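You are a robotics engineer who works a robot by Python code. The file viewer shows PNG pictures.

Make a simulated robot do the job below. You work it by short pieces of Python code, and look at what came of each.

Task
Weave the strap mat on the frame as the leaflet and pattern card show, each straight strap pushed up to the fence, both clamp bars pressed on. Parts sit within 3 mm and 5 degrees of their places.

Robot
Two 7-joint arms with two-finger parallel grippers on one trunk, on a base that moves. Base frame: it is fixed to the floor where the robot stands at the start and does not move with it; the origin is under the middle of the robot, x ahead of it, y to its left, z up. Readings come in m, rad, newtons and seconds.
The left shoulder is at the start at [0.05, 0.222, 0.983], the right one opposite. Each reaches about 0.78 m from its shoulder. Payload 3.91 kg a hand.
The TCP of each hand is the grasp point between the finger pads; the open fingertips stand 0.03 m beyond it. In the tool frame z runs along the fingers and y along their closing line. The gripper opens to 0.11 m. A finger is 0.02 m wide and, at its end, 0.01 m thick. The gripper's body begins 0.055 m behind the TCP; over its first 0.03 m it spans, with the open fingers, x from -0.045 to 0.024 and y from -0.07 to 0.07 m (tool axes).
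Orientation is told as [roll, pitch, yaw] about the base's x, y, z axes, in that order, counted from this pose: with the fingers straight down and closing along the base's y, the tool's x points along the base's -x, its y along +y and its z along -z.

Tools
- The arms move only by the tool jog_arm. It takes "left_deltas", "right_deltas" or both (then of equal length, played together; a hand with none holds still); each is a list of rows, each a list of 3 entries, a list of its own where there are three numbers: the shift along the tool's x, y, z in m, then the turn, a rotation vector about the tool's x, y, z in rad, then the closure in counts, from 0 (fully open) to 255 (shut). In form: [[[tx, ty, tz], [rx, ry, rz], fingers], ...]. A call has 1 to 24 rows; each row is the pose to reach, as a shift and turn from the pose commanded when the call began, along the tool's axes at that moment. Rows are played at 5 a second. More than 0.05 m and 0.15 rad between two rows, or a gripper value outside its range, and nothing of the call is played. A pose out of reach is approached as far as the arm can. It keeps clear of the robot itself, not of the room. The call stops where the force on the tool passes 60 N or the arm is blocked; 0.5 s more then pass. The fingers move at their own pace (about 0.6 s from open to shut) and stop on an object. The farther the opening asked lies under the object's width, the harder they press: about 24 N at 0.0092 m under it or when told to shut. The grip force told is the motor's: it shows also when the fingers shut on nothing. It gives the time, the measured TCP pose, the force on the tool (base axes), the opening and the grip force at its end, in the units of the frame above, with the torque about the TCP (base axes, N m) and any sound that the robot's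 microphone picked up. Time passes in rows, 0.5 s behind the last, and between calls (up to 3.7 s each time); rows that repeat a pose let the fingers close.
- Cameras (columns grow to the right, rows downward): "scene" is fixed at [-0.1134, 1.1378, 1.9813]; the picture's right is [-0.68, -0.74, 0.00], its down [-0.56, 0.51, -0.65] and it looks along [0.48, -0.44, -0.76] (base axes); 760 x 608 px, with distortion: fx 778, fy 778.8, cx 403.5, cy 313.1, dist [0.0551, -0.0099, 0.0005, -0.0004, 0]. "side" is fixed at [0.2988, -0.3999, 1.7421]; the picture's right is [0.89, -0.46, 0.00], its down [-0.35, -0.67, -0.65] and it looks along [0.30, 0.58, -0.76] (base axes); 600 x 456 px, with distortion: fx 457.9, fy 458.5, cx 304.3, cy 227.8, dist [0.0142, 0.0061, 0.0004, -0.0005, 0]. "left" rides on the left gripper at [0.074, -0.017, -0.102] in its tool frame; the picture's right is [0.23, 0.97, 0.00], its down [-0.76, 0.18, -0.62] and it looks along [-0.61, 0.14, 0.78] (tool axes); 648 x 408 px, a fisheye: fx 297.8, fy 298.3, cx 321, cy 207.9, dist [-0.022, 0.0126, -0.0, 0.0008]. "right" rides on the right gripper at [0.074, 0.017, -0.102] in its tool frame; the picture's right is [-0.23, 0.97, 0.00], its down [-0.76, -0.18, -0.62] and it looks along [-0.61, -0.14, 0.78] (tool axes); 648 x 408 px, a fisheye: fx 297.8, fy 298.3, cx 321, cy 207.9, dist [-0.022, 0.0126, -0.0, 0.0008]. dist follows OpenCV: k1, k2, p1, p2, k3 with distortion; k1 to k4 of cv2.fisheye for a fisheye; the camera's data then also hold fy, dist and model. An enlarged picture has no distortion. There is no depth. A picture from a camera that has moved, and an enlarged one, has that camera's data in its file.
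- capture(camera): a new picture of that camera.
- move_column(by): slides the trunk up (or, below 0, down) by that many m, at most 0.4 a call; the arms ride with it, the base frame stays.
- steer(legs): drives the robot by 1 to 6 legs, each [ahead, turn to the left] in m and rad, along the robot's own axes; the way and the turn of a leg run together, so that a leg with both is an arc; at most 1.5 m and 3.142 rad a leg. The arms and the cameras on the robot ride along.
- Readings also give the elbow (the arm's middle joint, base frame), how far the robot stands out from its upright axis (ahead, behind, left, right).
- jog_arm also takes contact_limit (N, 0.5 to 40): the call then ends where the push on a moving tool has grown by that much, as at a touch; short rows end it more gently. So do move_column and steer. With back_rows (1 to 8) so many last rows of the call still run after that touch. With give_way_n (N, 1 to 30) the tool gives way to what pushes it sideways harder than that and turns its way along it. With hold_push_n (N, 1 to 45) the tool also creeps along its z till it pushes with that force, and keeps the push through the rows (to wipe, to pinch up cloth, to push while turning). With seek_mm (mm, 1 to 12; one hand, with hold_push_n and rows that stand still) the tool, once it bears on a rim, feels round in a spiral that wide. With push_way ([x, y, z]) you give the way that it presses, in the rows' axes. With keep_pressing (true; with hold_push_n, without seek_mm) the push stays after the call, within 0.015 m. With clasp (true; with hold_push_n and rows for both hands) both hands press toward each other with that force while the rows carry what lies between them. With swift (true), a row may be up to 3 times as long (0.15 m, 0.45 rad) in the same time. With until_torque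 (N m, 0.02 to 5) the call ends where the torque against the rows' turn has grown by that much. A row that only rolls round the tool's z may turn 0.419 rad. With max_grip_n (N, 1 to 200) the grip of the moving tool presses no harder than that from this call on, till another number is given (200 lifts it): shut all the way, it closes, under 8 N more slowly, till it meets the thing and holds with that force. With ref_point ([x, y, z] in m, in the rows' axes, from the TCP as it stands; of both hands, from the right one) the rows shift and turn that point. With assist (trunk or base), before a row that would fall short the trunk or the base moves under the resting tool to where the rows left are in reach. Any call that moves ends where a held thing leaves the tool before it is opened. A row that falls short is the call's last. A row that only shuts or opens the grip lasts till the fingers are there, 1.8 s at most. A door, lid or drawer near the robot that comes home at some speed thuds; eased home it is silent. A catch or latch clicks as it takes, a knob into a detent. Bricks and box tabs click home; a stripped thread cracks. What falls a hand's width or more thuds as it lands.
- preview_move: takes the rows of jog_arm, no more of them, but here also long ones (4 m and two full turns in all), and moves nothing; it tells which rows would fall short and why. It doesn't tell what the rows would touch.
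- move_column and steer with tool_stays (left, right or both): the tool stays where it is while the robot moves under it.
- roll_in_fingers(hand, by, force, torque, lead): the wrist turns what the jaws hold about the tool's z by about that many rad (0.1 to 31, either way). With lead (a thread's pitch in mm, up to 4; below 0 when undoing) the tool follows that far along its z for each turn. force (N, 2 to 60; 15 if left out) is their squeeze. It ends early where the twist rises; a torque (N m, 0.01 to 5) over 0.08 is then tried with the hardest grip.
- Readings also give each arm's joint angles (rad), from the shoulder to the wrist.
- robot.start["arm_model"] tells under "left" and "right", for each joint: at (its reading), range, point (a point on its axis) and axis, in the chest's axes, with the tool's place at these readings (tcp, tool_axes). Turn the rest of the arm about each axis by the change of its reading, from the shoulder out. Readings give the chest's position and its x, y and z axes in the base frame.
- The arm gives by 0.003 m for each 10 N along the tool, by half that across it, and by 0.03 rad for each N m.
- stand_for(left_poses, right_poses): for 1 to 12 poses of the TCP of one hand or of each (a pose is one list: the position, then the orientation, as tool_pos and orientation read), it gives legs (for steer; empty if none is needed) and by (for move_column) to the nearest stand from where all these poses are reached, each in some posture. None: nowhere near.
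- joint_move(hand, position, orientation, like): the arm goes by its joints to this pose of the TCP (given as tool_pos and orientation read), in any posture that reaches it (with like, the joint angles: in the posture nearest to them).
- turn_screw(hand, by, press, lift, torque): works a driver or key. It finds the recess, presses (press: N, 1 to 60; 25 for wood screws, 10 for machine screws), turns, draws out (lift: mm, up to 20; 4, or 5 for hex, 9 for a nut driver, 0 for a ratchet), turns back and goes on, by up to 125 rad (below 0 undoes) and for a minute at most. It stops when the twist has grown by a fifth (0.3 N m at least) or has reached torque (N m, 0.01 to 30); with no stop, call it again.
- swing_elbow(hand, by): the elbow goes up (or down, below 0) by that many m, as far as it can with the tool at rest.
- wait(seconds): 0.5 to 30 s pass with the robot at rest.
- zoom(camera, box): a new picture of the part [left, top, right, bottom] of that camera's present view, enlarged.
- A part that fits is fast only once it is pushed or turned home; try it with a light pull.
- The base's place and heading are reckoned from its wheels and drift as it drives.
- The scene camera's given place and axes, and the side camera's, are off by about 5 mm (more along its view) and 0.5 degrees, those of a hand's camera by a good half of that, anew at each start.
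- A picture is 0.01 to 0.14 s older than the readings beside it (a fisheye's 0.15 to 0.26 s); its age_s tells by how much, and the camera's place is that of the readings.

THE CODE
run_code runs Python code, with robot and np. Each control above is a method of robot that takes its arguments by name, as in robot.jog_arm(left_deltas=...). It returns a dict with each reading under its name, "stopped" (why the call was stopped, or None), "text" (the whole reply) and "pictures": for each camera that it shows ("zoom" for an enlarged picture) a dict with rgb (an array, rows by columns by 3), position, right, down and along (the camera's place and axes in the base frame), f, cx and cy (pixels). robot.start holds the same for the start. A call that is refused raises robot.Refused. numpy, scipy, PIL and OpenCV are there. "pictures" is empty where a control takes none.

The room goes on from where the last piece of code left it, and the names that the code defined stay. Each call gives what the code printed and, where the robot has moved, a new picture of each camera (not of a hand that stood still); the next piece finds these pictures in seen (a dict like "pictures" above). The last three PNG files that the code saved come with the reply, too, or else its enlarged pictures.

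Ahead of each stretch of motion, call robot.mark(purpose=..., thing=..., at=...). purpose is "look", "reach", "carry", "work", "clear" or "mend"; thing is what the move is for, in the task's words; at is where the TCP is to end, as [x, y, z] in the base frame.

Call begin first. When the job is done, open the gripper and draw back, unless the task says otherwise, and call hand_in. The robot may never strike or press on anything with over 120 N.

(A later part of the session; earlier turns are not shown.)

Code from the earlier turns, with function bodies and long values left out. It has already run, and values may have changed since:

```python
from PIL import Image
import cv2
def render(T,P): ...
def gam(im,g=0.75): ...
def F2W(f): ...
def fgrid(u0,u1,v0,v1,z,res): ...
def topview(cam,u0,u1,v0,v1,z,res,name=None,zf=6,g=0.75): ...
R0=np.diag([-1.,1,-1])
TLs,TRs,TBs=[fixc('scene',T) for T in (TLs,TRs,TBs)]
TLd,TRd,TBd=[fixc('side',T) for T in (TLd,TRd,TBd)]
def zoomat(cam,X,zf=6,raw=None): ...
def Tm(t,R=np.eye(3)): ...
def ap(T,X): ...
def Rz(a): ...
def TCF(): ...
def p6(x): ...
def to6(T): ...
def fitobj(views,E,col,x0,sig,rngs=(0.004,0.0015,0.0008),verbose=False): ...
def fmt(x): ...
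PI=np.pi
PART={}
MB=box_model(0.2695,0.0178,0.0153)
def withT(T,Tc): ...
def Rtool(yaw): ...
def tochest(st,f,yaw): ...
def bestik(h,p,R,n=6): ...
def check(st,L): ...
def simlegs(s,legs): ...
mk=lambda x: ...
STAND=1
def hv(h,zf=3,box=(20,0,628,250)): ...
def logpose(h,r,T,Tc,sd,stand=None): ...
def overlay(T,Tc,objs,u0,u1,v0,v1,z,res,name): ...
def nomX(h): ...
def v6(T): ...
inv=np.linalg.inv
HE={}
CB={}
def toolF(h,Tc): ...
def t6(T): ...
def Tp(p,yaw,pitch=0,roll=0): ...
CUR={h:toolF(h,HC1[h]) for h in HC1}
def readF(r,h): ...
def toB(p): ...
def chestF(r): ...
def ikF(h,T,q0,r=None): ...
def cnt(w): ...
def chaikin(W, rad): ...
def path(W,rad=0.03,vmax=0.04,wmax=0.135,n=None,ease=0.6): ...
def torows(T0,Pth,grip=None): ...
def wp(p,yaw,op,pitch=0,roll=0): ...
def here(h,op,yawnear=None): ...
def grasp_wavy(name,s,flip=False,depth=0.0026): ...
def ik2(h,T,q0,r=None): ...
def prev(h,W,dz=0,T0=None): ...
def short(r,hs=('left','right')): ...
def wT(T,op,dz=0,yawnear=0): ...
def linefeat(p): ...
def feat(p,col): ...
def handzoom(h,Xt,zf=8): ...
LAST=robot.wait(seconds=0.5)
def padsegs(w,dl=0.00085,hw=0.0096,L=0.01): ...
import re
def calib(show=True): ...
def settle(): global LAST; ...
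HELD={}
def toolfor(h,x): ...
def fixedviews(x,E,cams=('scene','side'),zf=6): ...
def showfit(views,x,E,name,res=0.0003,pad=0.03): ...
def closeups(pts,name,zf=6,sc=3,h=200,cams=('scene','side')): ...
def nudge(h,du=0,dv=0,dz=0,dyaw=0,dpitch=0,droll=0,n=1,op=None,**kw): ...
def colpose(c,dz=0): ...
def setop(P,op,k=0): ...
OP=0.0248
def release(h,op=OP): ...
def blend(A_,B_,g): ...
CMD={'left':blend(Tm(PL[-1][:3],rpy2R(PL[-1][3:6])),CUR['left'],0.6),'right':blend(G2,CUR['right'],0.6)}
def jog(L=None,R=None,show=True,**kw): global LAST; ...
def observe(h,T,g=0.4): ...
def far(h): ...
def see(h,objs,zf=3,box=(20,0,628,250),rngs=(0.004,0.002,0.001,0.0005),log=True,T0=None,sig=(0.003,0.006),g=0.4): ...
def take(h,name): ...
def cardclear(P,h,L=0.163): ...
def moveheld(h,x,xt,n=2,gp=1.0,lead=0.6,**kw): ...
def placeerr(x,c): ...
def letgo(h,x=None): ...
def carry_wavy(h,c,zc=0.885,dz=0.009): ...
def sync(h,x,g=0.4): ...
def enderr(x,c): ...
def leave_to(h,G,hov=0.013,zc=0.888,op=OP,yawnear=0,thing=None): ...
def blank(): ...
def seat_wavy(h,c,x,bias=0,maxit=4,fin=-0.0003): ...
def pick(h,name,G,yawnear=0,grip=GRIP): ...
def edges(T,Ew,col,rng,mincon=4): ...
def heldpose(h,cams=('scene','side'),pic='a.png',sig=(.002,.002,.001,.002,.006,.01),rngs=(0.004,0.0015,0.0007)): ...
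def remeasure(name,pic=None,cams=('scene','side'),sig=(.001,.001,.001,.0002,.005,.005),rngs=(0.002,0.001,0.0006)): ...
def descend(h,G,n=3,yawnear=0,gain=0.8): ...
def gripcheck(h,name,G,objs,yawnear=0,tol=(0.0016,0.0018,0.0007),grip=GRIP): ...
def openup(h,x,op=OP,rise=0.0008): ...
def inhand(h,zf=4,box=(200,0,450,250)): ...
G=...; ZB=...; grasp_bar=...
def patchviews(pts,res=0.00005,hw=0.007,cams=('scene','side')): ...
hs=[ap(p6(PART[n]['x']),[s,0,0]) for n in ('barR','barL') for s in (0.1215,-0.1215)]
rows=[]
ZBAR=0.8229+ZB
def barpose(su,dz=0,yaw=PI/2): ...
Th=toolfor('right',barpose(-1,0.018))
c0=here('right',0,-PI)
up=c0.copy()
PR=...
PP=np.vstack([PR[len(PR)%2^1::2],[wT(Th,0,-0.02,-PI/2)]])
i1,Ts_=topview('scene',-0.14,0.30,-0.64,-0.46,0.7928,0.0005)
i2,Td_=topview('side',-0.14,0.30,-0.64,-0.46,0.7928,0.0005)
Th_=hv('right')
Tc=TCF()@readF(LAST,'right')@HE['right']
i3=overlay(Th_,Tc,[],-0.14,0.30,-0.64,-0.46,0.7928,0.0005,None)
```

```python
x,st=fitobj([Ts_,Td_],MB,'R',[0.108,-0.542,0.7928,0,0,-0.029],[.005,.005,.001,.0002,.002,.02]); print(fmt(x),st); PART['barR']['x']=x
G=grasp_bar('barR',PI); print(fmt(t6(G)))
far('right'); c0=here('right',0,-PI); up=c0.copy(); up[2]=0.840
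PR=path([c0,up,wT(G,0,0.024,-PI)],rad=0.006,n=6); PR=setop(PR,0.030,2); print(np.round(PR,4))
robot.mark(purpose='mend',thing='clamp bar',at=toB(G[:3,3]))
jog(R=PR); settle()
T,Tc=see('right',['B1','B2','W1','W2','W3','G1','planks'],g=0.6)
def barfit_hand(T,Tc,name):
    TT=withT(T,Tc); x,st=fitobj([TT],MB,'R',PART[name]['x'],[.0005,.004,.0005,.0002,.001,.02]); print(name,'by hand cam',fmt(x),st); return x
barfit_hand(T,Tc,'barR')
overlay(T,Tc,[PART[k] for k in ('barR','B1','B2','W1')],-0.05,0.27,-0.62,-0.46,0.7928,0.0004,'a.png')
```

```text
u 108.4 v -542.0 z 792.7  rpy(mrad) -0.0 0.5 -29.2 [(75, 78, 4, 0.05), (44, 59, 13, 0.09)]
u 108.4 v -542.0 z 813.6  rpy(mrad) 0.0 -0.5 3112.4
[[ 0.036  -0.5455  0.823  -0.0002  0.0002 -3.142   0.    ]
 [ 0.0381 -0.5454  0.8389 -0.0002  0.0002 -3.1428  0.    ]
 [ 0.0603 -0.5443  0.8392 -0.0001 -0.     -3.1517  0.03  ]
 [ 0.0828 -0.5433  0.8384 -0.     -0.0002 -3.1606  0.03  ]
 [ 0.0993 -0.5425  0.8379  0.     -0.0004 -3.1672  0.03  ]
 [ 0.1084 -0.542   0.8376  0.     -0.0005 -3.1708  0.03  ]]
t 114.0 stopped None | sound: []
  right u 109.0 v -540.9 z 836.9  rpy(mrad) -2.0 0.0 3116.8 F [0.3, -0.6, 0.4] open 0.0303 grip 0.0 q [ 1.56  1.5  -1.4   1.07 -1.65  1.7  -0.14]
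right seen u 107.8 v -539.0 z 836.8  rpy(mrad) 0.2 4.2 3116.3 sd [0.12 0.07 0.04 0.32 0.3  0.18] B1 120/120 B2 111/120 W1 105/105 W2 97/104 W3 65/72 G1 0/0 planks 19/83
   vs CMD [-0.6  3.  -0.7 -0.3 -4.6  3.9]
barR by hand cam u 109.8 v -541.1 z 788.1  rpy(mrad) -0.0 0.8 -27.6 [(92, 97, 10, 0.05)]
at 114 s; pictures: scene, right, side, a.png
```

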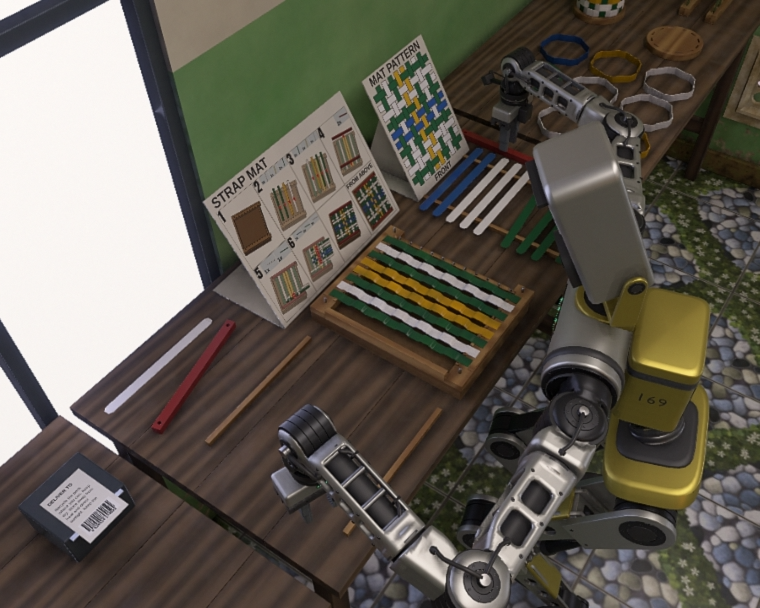

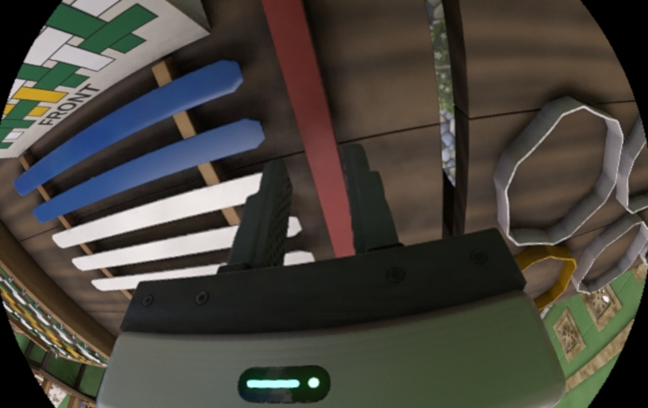

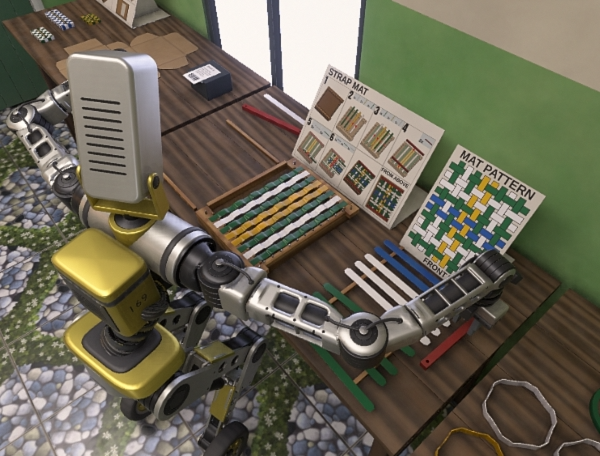

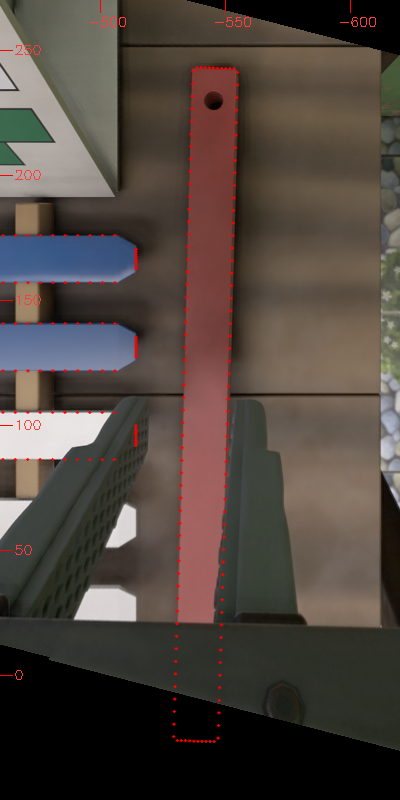

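```python
robot.mark(purpose='reach',thing='clamp bar',at=toB(G[:3,3]))
r=jog(R=setop(descend('right',G,n=4,yawnear=-PI,gain=0.9),0.026))
assert np.linalg.norm(r['right_contact_force'])<2.5
jog(R=[here('right',0,-PI)]); take('right','barR'); assert 0.014<LAST['right_opening']<0.019
far('right'); Th=toolfor('right',barpose(-1,0.018)); print(fmt(t6(Th)))
c0=here('right',0,-PI); up=c0.copy(); up[2]=0.885
PR=path([c0,up,wp([0.0,-0.50,0.895],-2.9,0),wp([0.01,-0.28,0.895],-2.2,0),wp([-0.02,-0.03,0.895],-1.7,0),wT(Th,0,0.014,-PI/2),wT(Th,0,0,-PI/2)],rad=[0.03,0.05,0.1,0.09,0.012],vmax=0.042,wmax=0.14); print(len(PR),cardclear(PR,'right',0.137))
t=prev('right',np.vstack([PR[len(PR)%2^1::2],[wT(Th,0,-0.02,-PI/2)]])); print(t); assert 'every row' in t and cardclear(PR,'right',0.137)>0.02
robot.mark(purpose='carry',thing='clamp bar',at=toB(toolfor('right',barpose(-1))[:3,3]))
jog(R=PR); settle()
x=heldpose('right')
```

```text
t 115.6 stopped None | sound: []
  right u 108.4 v -544.4 z 810.8  rpy(mrad) 0.0 2.0 3116.8 F [-1.1, 0.6, 0.3] open 0.0259 grip 0.0 q [ 1.5   1.5  -1.44  1.06 -1.61  1.62 -0.15]
t 116.2 stopped None | sound: []
  right u 108.3 v -544.6 z 811.7  rpy(mrad) 0.0 2.0 3116.8 F [0.5, 0.3, -0.6] open 0.017 grip 23.8 q [ 1.5   1.5  -1.43  1.06 -1.61  1.63 -0.16]
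barR in hand u 0.0 v 0.3 z 20.9  rpy(mrad) -0.1 2.8 -3140.0
u -156.3 v -0.1 z 877.1  rpy(mrad) 0.1 2.8 -1569.2
21 0.02899318699025463
every row is in reach
t 120.9 stopped None | sound: []
  right u -155.4 v -1.6 z 870.9  rpy(mrad) -3.0 -1.0 -1570.4 F [0.1, -0.3, -0.7] open 0.017 grip 23.9 q [ 1.76  0.47 -1.39  2.4  -1.26  1.62  0.65]
barR held u -154.8 v -3.5 z 850.9  rpy(mrad) 0.0 1.9 1571.3 [(78, 82, 20, 0.03), (20, 28, 0, 0.13)]
at 121 s; pictures: scene, right, side, a.png
```

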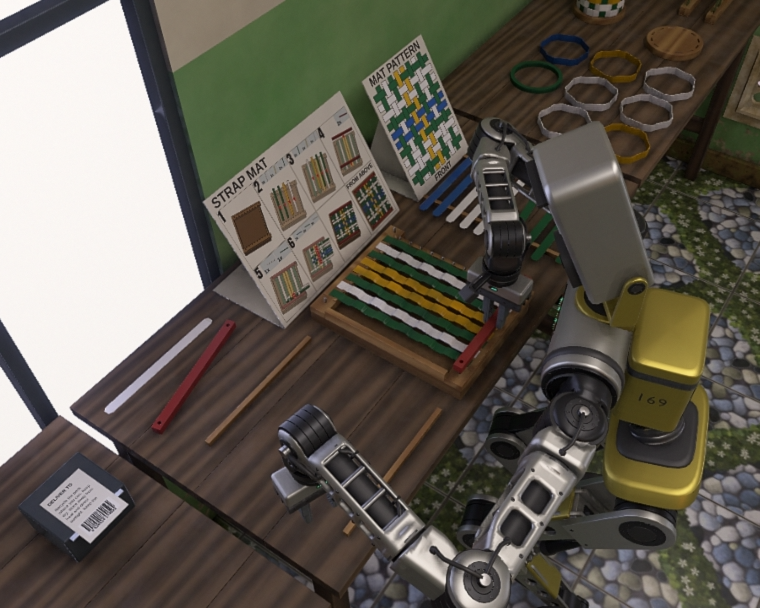

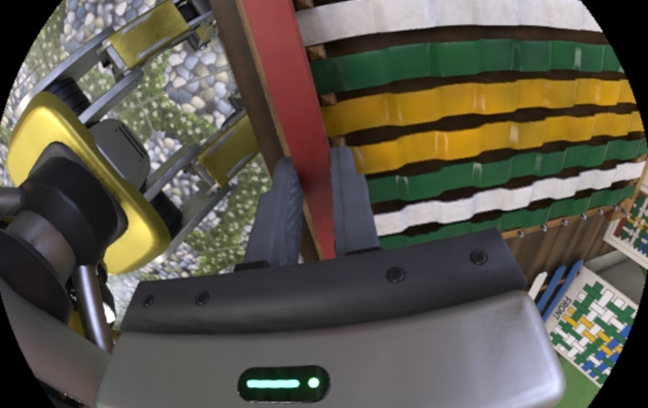

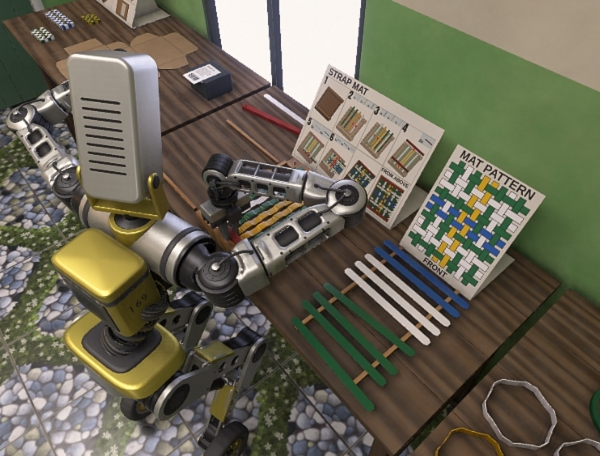

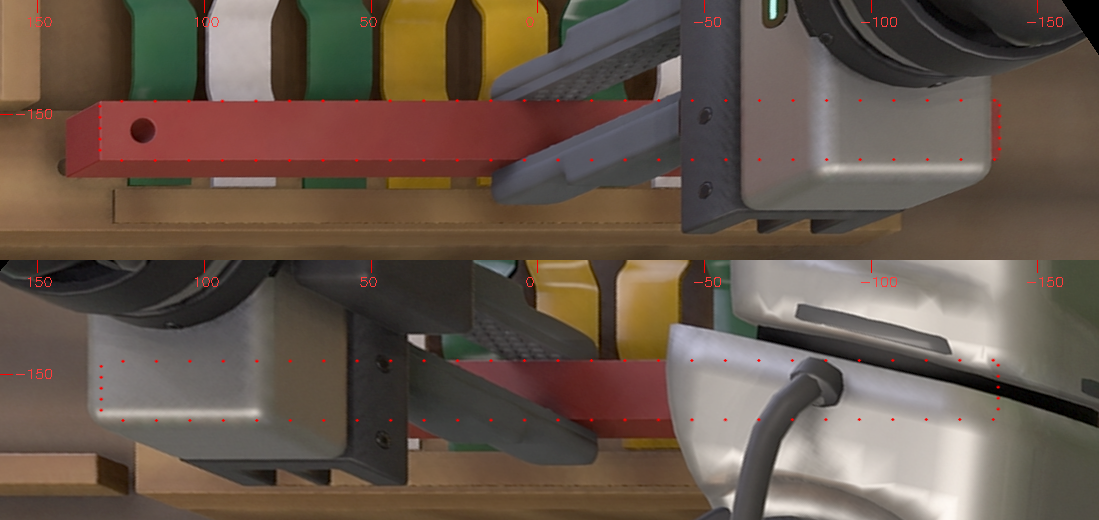

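```python
WARPS=['Gslant','Weven','Gfar','Yeven','Yodd','Grack','Wodd','Gnear']
def heldpose3(h,x0=None,land=WARPS+['frame'],pic='a.png',sig=(.003,.003,.003,.0005,.01,.01),rngs=(0.003,0.0012,0.0006),g=0.4,cams=('scene','side')):
    name,Toh=HELD[h]; o=PART[name]; Told=CUR[h].copy()
    T,Tc=see(h,land,g=g); TT=withT(T,Tc)
    if x0 is None: x0=to6(CUR[h]@Toh)
    x0=np.array(x0); x0[3]=to6(CUR[h]@Toh)[3]
    V_=fixedviews(x0,o['E'],cams)+[TT]; x,st=fitobj(V_,o['E'],o['col'],x0,sig,rngs=rngs); print(name,'held',fmt(x),st)
    HELD[h]=(name,inv(CUR[h])@p6(x)); print('   in hand',fmt(to6(HELD[h][1]@Tm([0,0,0],R0))))
    if pic: showfit(V_,x,o['E'],pic,res=0.00025,pad=0.02)
    return x
x=heldpose3('right',x); print(LAST['chest position'],LAST['right_contact_force'])
```

```text
right seen u -155.3 v -2.5 z 872.5  rpy(mrad) -1.9 1.5 -1569.4 sd [0.06 0.07 0.04 0.38 0.17 0.12] Gslant 56/58 Weven 62/62 Gfar 70/71 Yeven 74/75 Yodd 58/82 Grack 72/93 Wodd 65/92 Gnear 36/85 frame 18/43
   vs CMD [ 1.  -2.4 -4.6 -1.3  2.  -0.2]
barR held u -155.4 v -2.3 z 852.6  rpy(mrad) 2.1 0.1 1571.2 [(80, 82, 20, 0.03), (19, 29, 0, 0.21), (63, 64, 10, 0.03)]
   in hand u 0.2 v -0.1 z 19.9  rpy(mrad) -0.1 1.6 -3140.7
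[0.2409, 0.2999, 0.9888] [0.2, 0.5, -1.0]
at 121 s; pictures: a.png
```

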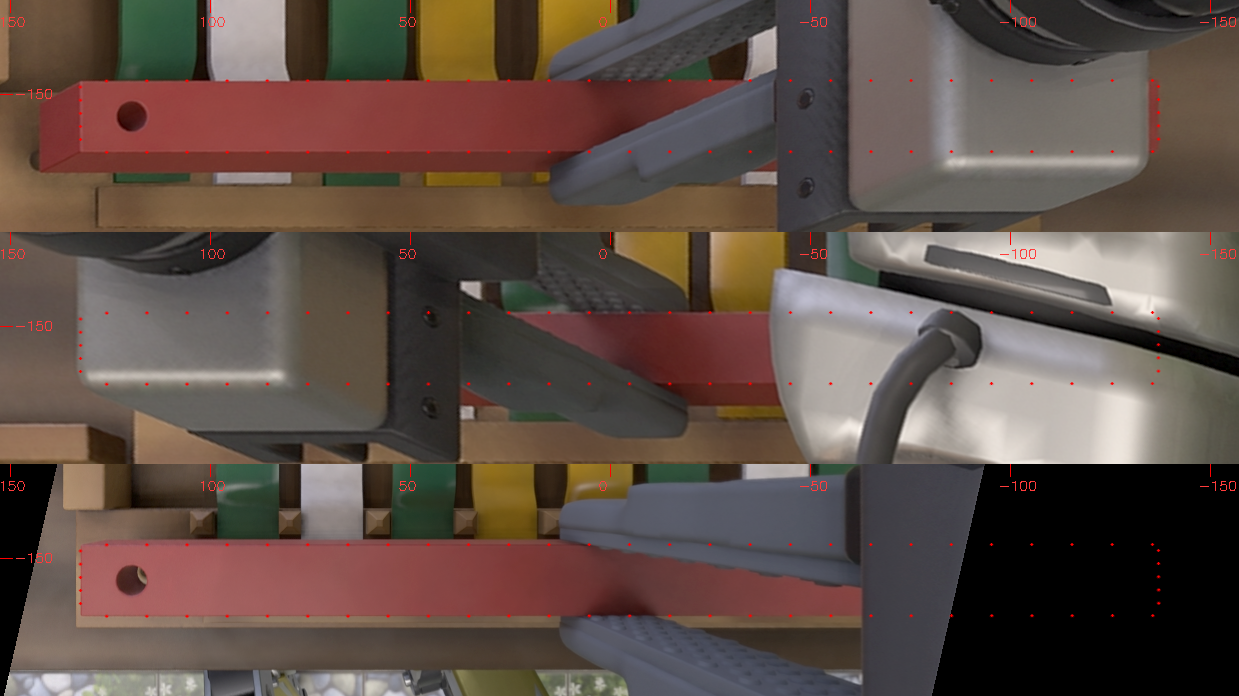

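```python
robot.mark(purpose='work',thing='clamp bar',at=toB(toolfor('right',barpose(-1))[:3,3]))
xt=barpose(-1,0.002); xt[1]-=0.0004
yn=-PI/2; c=here('right',0,yn); xt[3]=x[3]; xt[4]=x[4]; xt[5]=x[5]
e=wT(toolfor('right',xt),0,0,yn); P=np.array([e]*5); P[:,2]=c[2]+(e[2]-c[2])*np.array([0.05,0.25,0.5,0.75,1.0])
r=jog(R=P,contact_limit=10); print([l for l in r['text'].split('\n') if not re.match(r'^(left_|time|trunk|robot x|stands|chest)',l)]); settle(); print(LAST['right_contact_force'],LAST['right_torque'])
x=heldpose3('right')
```

```text
t 122.7 stopped None | sound: []
  right u -155.9 v -0.1 z 863.0  rpy(mrad) -3.0 -1.0 -1570.4 F [1.0, 0.0, -0.4] open 0.017 grip 24.7 q [ 1.74  0.46 -1.41  2.41 -1.29  1.61  0.66]
['right_tool_pos: [0.4719, 0.3504, 0.866]', 'right_orientation: [-0.003, -0.001, -1.344]', 'right_contact_force: [1.0, 0.0, -0.4]', 'right_torque: [-0.01, 0.0, 0.03]', 'right_opening: 0.017', 'right_grip_force: 24.7', 'right_joint angles: [1.742, 0.463, -1.414, 2.409, -1.292, 1.609, 0.656]', 'right_elbow: [0.681, 0.1557, 1.0377]', "right joints allow a turn about the tool's z of: [2.443, -3.665]"]
[0.9, 0.7, -0.6] [-0.01, 0.02, 0.0]
right seen u -155.7 v -0.3 z 863.7  rpy(mrad) -2.1 1.2 -1569.9 sd [0.06 0.07 0.04 0.37 0.17 0.12] Gslant 52/53 Weven 59/59 Gfar 67/68 Yeven 71/74 Yodd 52/79 Grack 66/86 Wodd 67/98 Gnear 33/75 frame 18/42
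   vs CMD [ 0.7 -1.1  0.9 -1.1  1.4 -0.6]
barR held u -155.9 v -0.0 z 843.7  rpy(mrad) 2.1 -0.2 1571.0 [(80, 80, 20, 0.06), (14, 20, 0, 0.24), (54, 59, 10, 0.02)]
   in hand u 0.2 v -0.1 z 20.0  rpy(mrad) -0.1 1.0 -3140.9
at 123 s; pictures: scene, right, side, a.png
```

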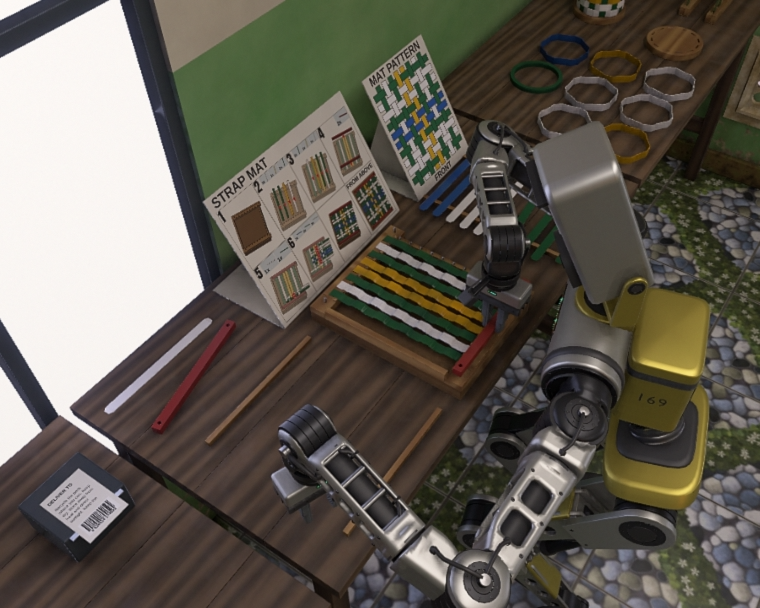

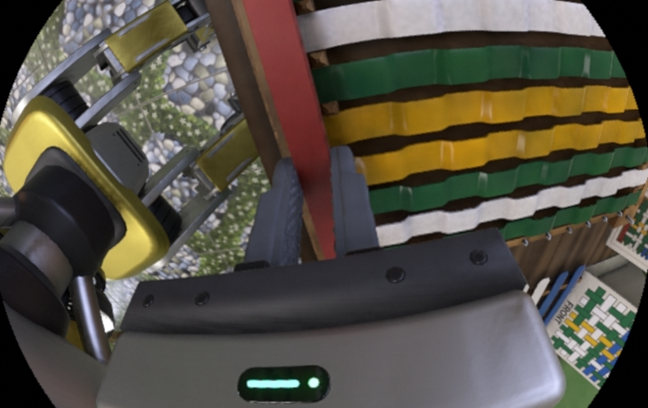

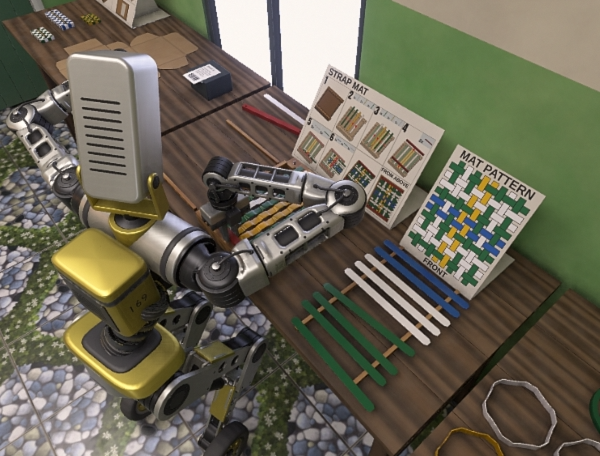

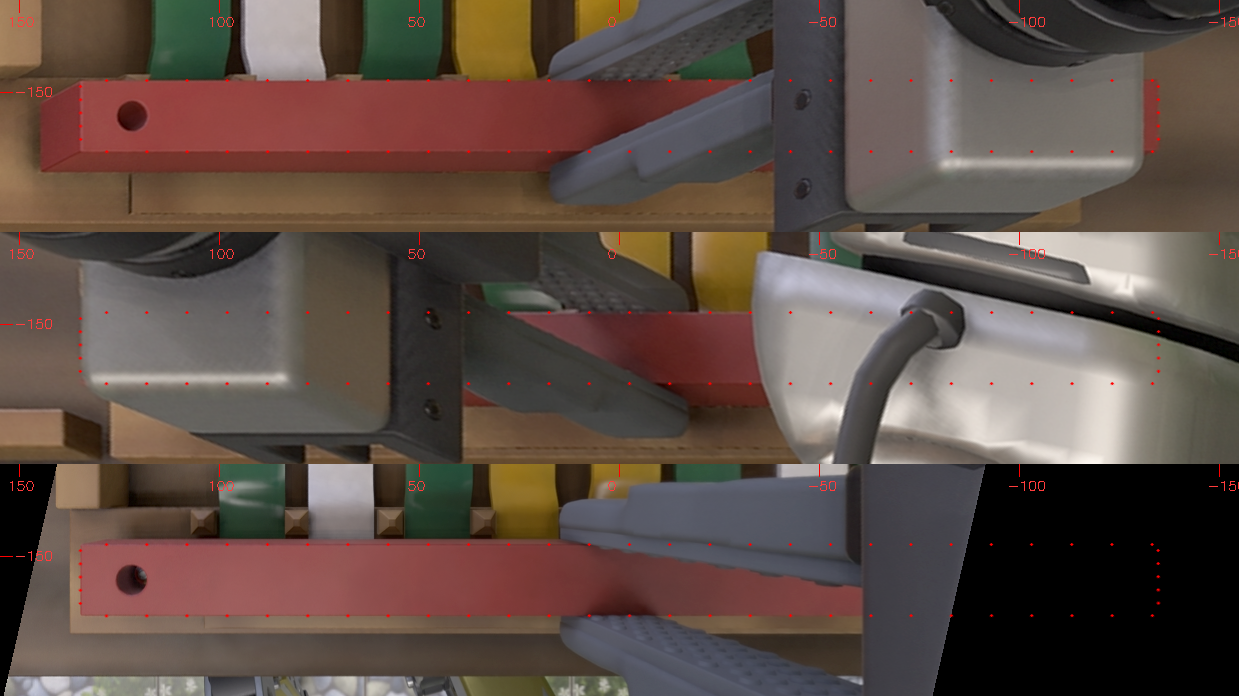

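```python
def extra(r): return [l for l in r['text'].split('\n') if not re.match(r'^(left_|right_|time|trunk|robot x|stands|chest|right joints|left joints)',l)]
c=here('right',0,-PI/2); P=np.array([c]*6); P[:,2]-=np.array([0.003,0.0055,0.0075,0.0095,0.0115,0.0135])
r=jog(R=P,contact_limit=22); print(extra(r)); settle(); print(LAST['right_contact_force'],LAST['right_torque'],extra(LAST))
x=heldpose3('right')
```

```text
t 124.8 stopped None | sound: ['heard: snap']
  right u -156.6 v -0.3 z 857.7  rpy(mrad) 1.0 6.0 -1572.4 F [-0.1, -0.4, 21.2] open 0.0173 grip 23.9 q [ 1.73  0.47 -1.43  2.42 -1.32  1.6   0.66]
['heard: snap']
[-0.1, -1.0, 20.4] [-0.01, 0.02, 0.04] []
right seen u -155.9 v -0.3 z 858.0  rpy(mrad) 1.8 7.7 -1571.7 sd [0.06 0.07 0.04 0.38 0.17 0.12] Gslant 51/52 Weven 57/57 Gfar 65/66 Yeven 68/71 Yodd 53/78 Grack 61/83 Wodd 62/91 Gnear 33/68 frame 18/38
   vs CMD [ 0.3 -0.7  8.3  5.9 -3.  -2.1]
barR held u -155.9 v 0.0 z 838.8  rpy(mrad) -1.6 -2.6 1570.1 [(81, 82, 20, 0.02), (23, 30, 10, 0.11), (55, 60, 10, 0.04)]
   in hand u 0.2 v -0.1 z 19.2  rpy(mrad) -0.1 5.1 3141.4
at 125 s; pictures: scene, right, side, a.png
```

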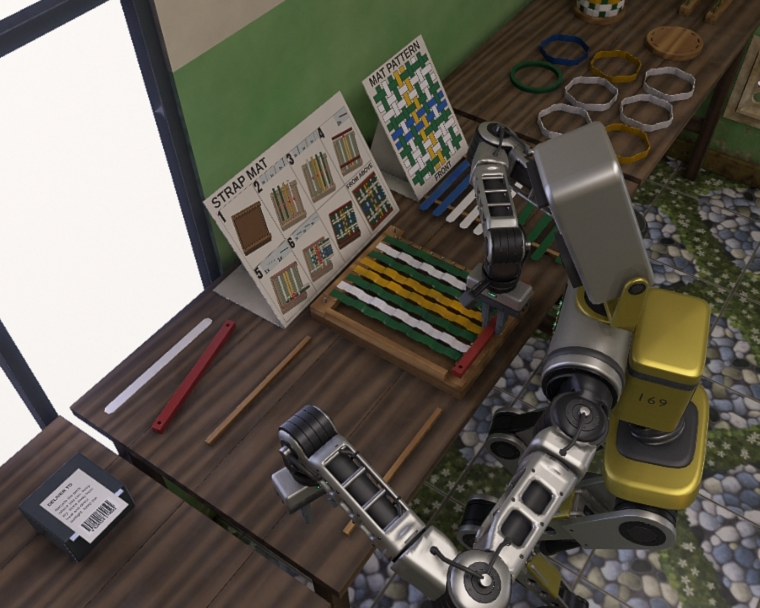

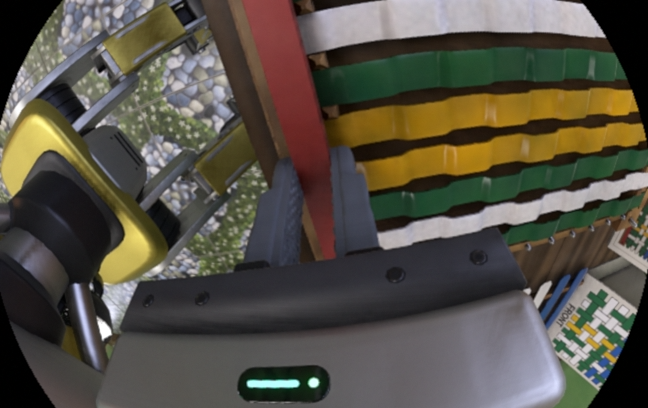

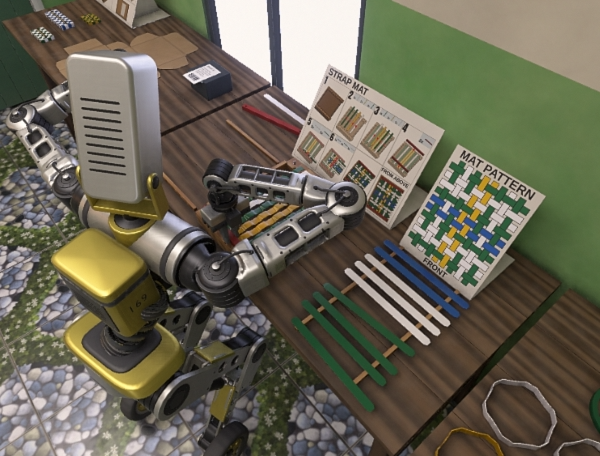

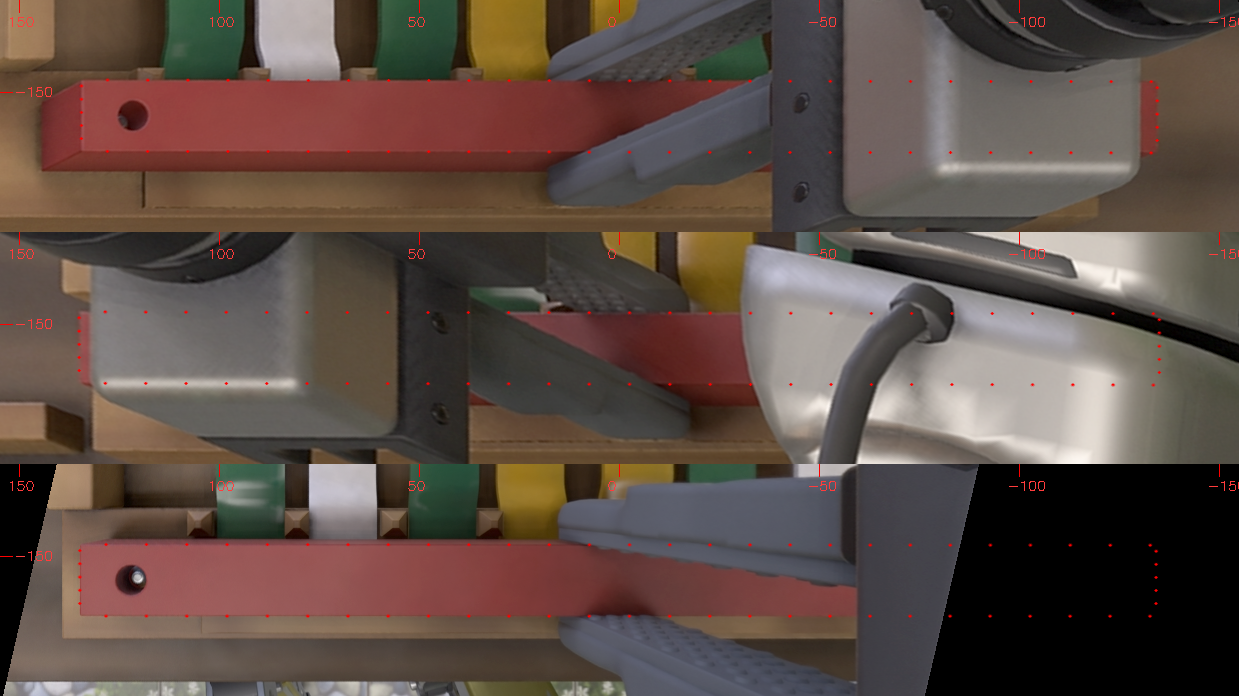

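```python
CMD['right'][2,3]-=0.0033
c=here('right',0,-PI/2); P=np.array([c]*3); P[:,2]+=np.array([0.005,0.0085,0.0102])
r=jog(R=P); print(extra(r)); settle(); print(LAST['right_contact_force'],LAST['right_torque'])
CUR['right']=readF(LAST,'right'); x=heldpose3('right',g=0)
```

```text
t 125.9 stopped None | sound: []
  right u -156.6 v -0.3 z 857.6  rpy(mrad) -1.0 6.0 -1572.4 F [-2.3, 1.1, -7.6] open 0.0171 grip 23.9 q [ 1.73  0.47 -1.43  2.42 -1.31  1.6   0.66]
[]
[-3.3, 1.9, -6.4] [0.15, -0.04, -0.04]
right seen u -155.7 v -0.3 z 858.1  rpy(mrad) -1.3 7.0 -1571.2 sd [0.06 0.07 0.04 0.38 0.17 0.12] Gslant 51/52 Weven 57/57 Gfar 64/66 Yeven 68/71 Yodd 53/78 Grack 62/83 Wodd 60/89 Gnear 35/68 frame 19/38
   vs CMD [ 0.3 -0.4 -1.9  2.8  1.2 -0.8]
barR held u -155.9 v 0.0 z 838.8  rpy(mrad) 1.4 -2.7 1570.2 [(81, 81, 20, 0.04), (23, 30, 10, 0.11), (53, 59, 10, 0.04)]
   in hand u 0.2 v -0.2 z 19.3  rpy(mrad) -0.1 4.3 -3141.4
at 126 s; pictures: scene, side, a.png
```

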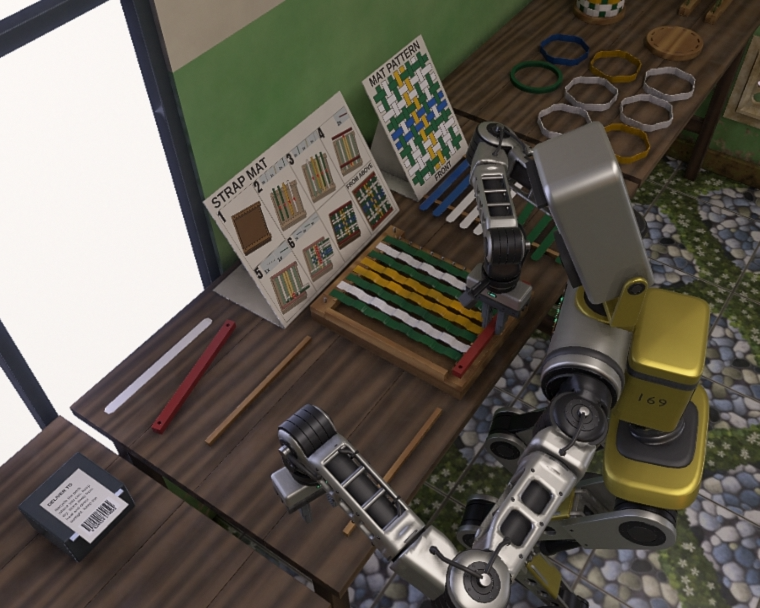

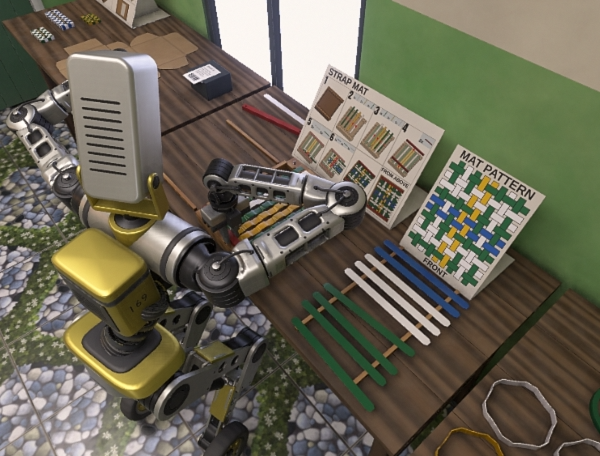

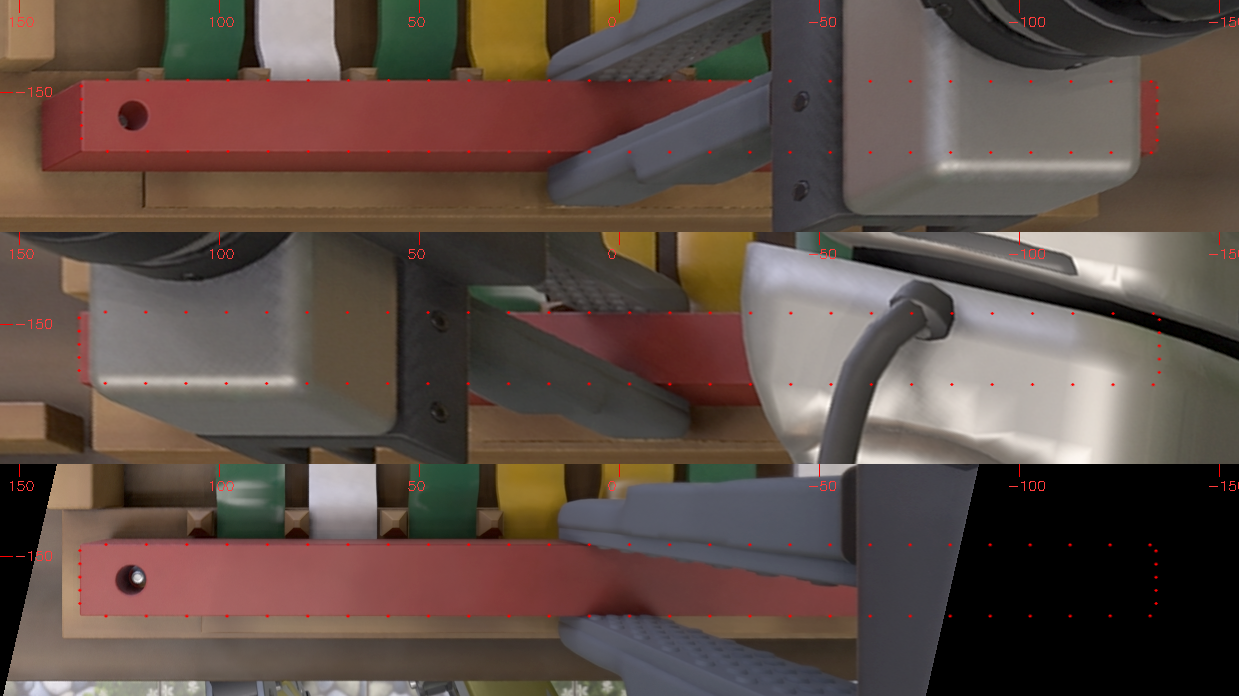

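```python
def baseF(r): 
    b=r['robot x, y, heading']; T=inv(TCF())@CB[STAND]@Tm([b[0],b[1],0],Rz(b[2])); return np.array([T[0,3],T[1,3],np.arctan2(T[1,0],T[0,0])])
def B4(b): return Tm([b[0],b[1],0],Rz(b[2]))
b0=baseF(LAST); legs=[[0.028,0.0],[0.0,-1.04]]; b1=simlegs(b0,legs); print(b0,b1)
Mb=B4(b0)@inv(B4(b1))   # after-turn frame pose -> equivalent pose now
def mapw(W,Mx):
    W=np.array(W,float); o=W.copy(); o[:,:3]=ap(Mx,W[:,:3]); o[:,5]+=np.arctan2(Mx[1,0],Mx[0,0]); return o
for n in ('barL','W4'): remeasure(n,rngs=(0.004,0.0015,0.0006))
yb=-PI/2+0.224
after=[wp([0.15,0.33,0.90],yb,0.03),wp([0.269,0.378,0.87],yb,0.03),wp([0.269,0.378,0.813],yb,0.03),wp([0.269,0.378,0.88],yb,0),wp([0.14,0.33,0.89],-PI/2,0),wp([0.14,0.15,0.89],-PI/2,0),wp([0.156,0,0.88],-PI/2,0),wp([0.156,0,0.85],-PI/2,0),wp([0.156,0,0.89],-PI/2,0.03),
       wp([0.15,0.3,0.88],-PI/2,0.03),wp([0.347,0.31,0.84],-PI/2,0.03),wp([0.347,0.31,0.805],-PI/2,0.03),wp([0.347,0.31,0.87],-PI/2,0),wp([0.12,0.28,0.89],-PI/2,0),wp([0.05,0.0,0.89],-PI/2,0),wp([-0.0945,-0.35,0.88],-PI/2,0),wp([-0.0945,-0.35,0.85],-PI/2,0),wp([-0.0945,-0.15,0.85],-PI/2,0)]
Wn=mapw(after,Mb); print(np.round(Wn[0],3))
far('left')
for k in (9,13,18):
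    print(k,prev('left',Wn[:k]))
afterR=[wp([-0.17,-0.47,0.89],-PI/2,0.025),wp([-0.178,-0.515,0.82],-PI/2-0.04,0.025),wp([-0.1215,-0.38,0.85],-PI/2,0.025),wp([-0.1215,-0.13,0.85],-PI/2,0.025)]
WR=mapw(afterR,Mb); print(np.round(WR[0],3)); c=here('right',0.025,-PI/2); c[2]=0.895
print(prev('right',np.vstack([c,WR]))); blank()
```

```text
[-0.3914  0.0027  0.2646] [-0.3644  0.01   -0.7754]
barL lies u 269.1 v 378.3 z 792.8  rpy(mrad) 0.1 -1.2 1794.9 [(128, 128, 20, 0.1), (111, 111, 10, 0.06)]
W4 lies u 347.2 v 394.4 z 778.5  rpy(mrad) -0.0 -0.4 1569.5 [(69, 69, 18, 0.01), (51, 51, 9, 0.02)]
[-0.407  0.608  0.9    0.     0.    -0.307  0.03 ]
9 every row is in reach
13 every row is in reach
18 every row is in reach
[ 0.121 -0.073  0.89   0.     0.    -0.531  0.025]
every row is in reach
at 126 s; pictures: scene, side, a.png
```

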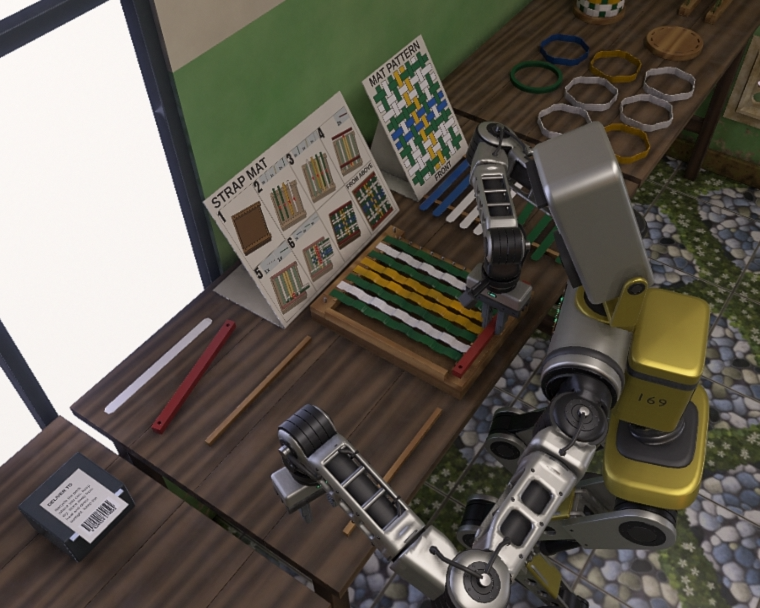

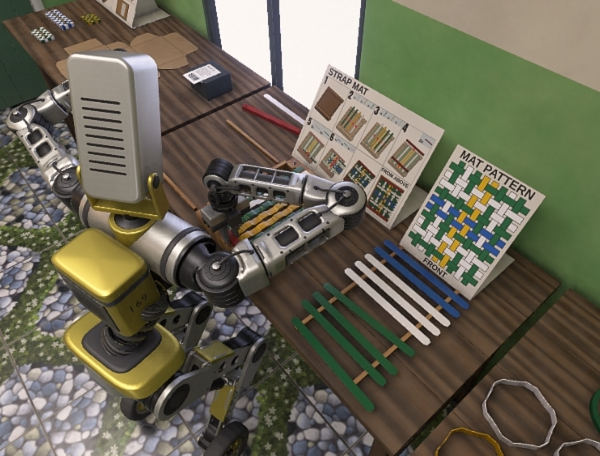

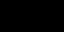

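```python
robot.mark(purpose='clear',thing='clamp bar',at=toB([0.09,-0.07,0.895]))
jog(R=[here('right',OP,-PI/2)],show=False); letgo('right',x)
far('right'); c0=here('right',OP,-PI/2); up=c0.copy(); up[2]=0.90
PR=path([c0,up,wp([0.09,-0.07,0.895],-0.53,OP)],rad=0.025,vmax=0.04)
far('left'); PL=path([here('left',0.0356),wp([-0.28,0.58,0.90],-0.34,0.0356),wp([-0.40,0.60,0.90],-0.307,0.0356)],rad=0.1,n=len(PR))
jog(L=PL,R=PR); settle()
remeasure('barR','a.png',sig=(.001,.001,.001,.0002,.005,.005))
bpre=baseF(LAST); CMDpre={h:CMD[h].copy() for h in CMD}
robot.mark(purpose='reach',thing='clamp bar',at=toB([0.269,0.378,0.813]))
r=robot.steer(legs=legs); LAST=r; print(r['stopped'],extra(r),r['robot x, y, heading'],baseF(r)); short(r)
```

```text
t 130.1 stopped None | sound: []
  left u -401.4 v 598.8 z 896.1  rpy(mrad) 0.0 -4.0 -309.4 F [-0.1, -0.1, 0.0] open 0.0356 grip 0.1 q [ 1.32  2.25 -1.15  1.86  1.79 -1.74 -0.91]
  right u 88.7 v -73.4 z 896.5  rpy(mrad) -4.0 7.0 -529.4 F [0.1, -0.3, -0.1] open 0.025 grip 0.1 q [ 1.72  0.78 -1.43  1.73 -1.42  1.8  -1.38]
barR lies u -155.9 v -0.1 z 838.8  rpy(mrad) 0.0 -2.7 1570.9 [(128, 128, 20, 0.02), (60, 88, 10, 0.07)]
stopped in leg 2: the robot was blocked (the scanner: something stands in the base's way); the commanded pose is now the measured one ['stops so far: 1', "stopped in leg 2: the robot was blocked (the scanner: something stands in the base's way); the commanded pose is now the measured one"] [0.2648, 0.3172, -0.26] [-0.3651  0.0141 -0.4864]
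t 137.6 stopped stopped in leg 2: the robot was blocked (the scanner: something stands in the base's way); the commanded pose is now the measured one | sound: []
  left u 34.1 v 451.6 z 895.6  rpy(mrad) 2.0 -5.0 -1061.4 F [-0.3, -0.1, 0.4] open 0.0356 grip 0.0 q [ 1.32  2.25 -1.15  1.86  1.79 -1.74 -0.91]
  right u -64.8 v -373.2 z 895.4  rpy(mrad) -4.0 4.0 -1280.4 F [-1.0, 0.4, 0.4] open 0.025 grip 0.1 q [ 1.72  0.78 -1.43  1.73 -1.42  1.8  -1.38]
at 138 s; pictures: scene, right, left, side, a.png
```

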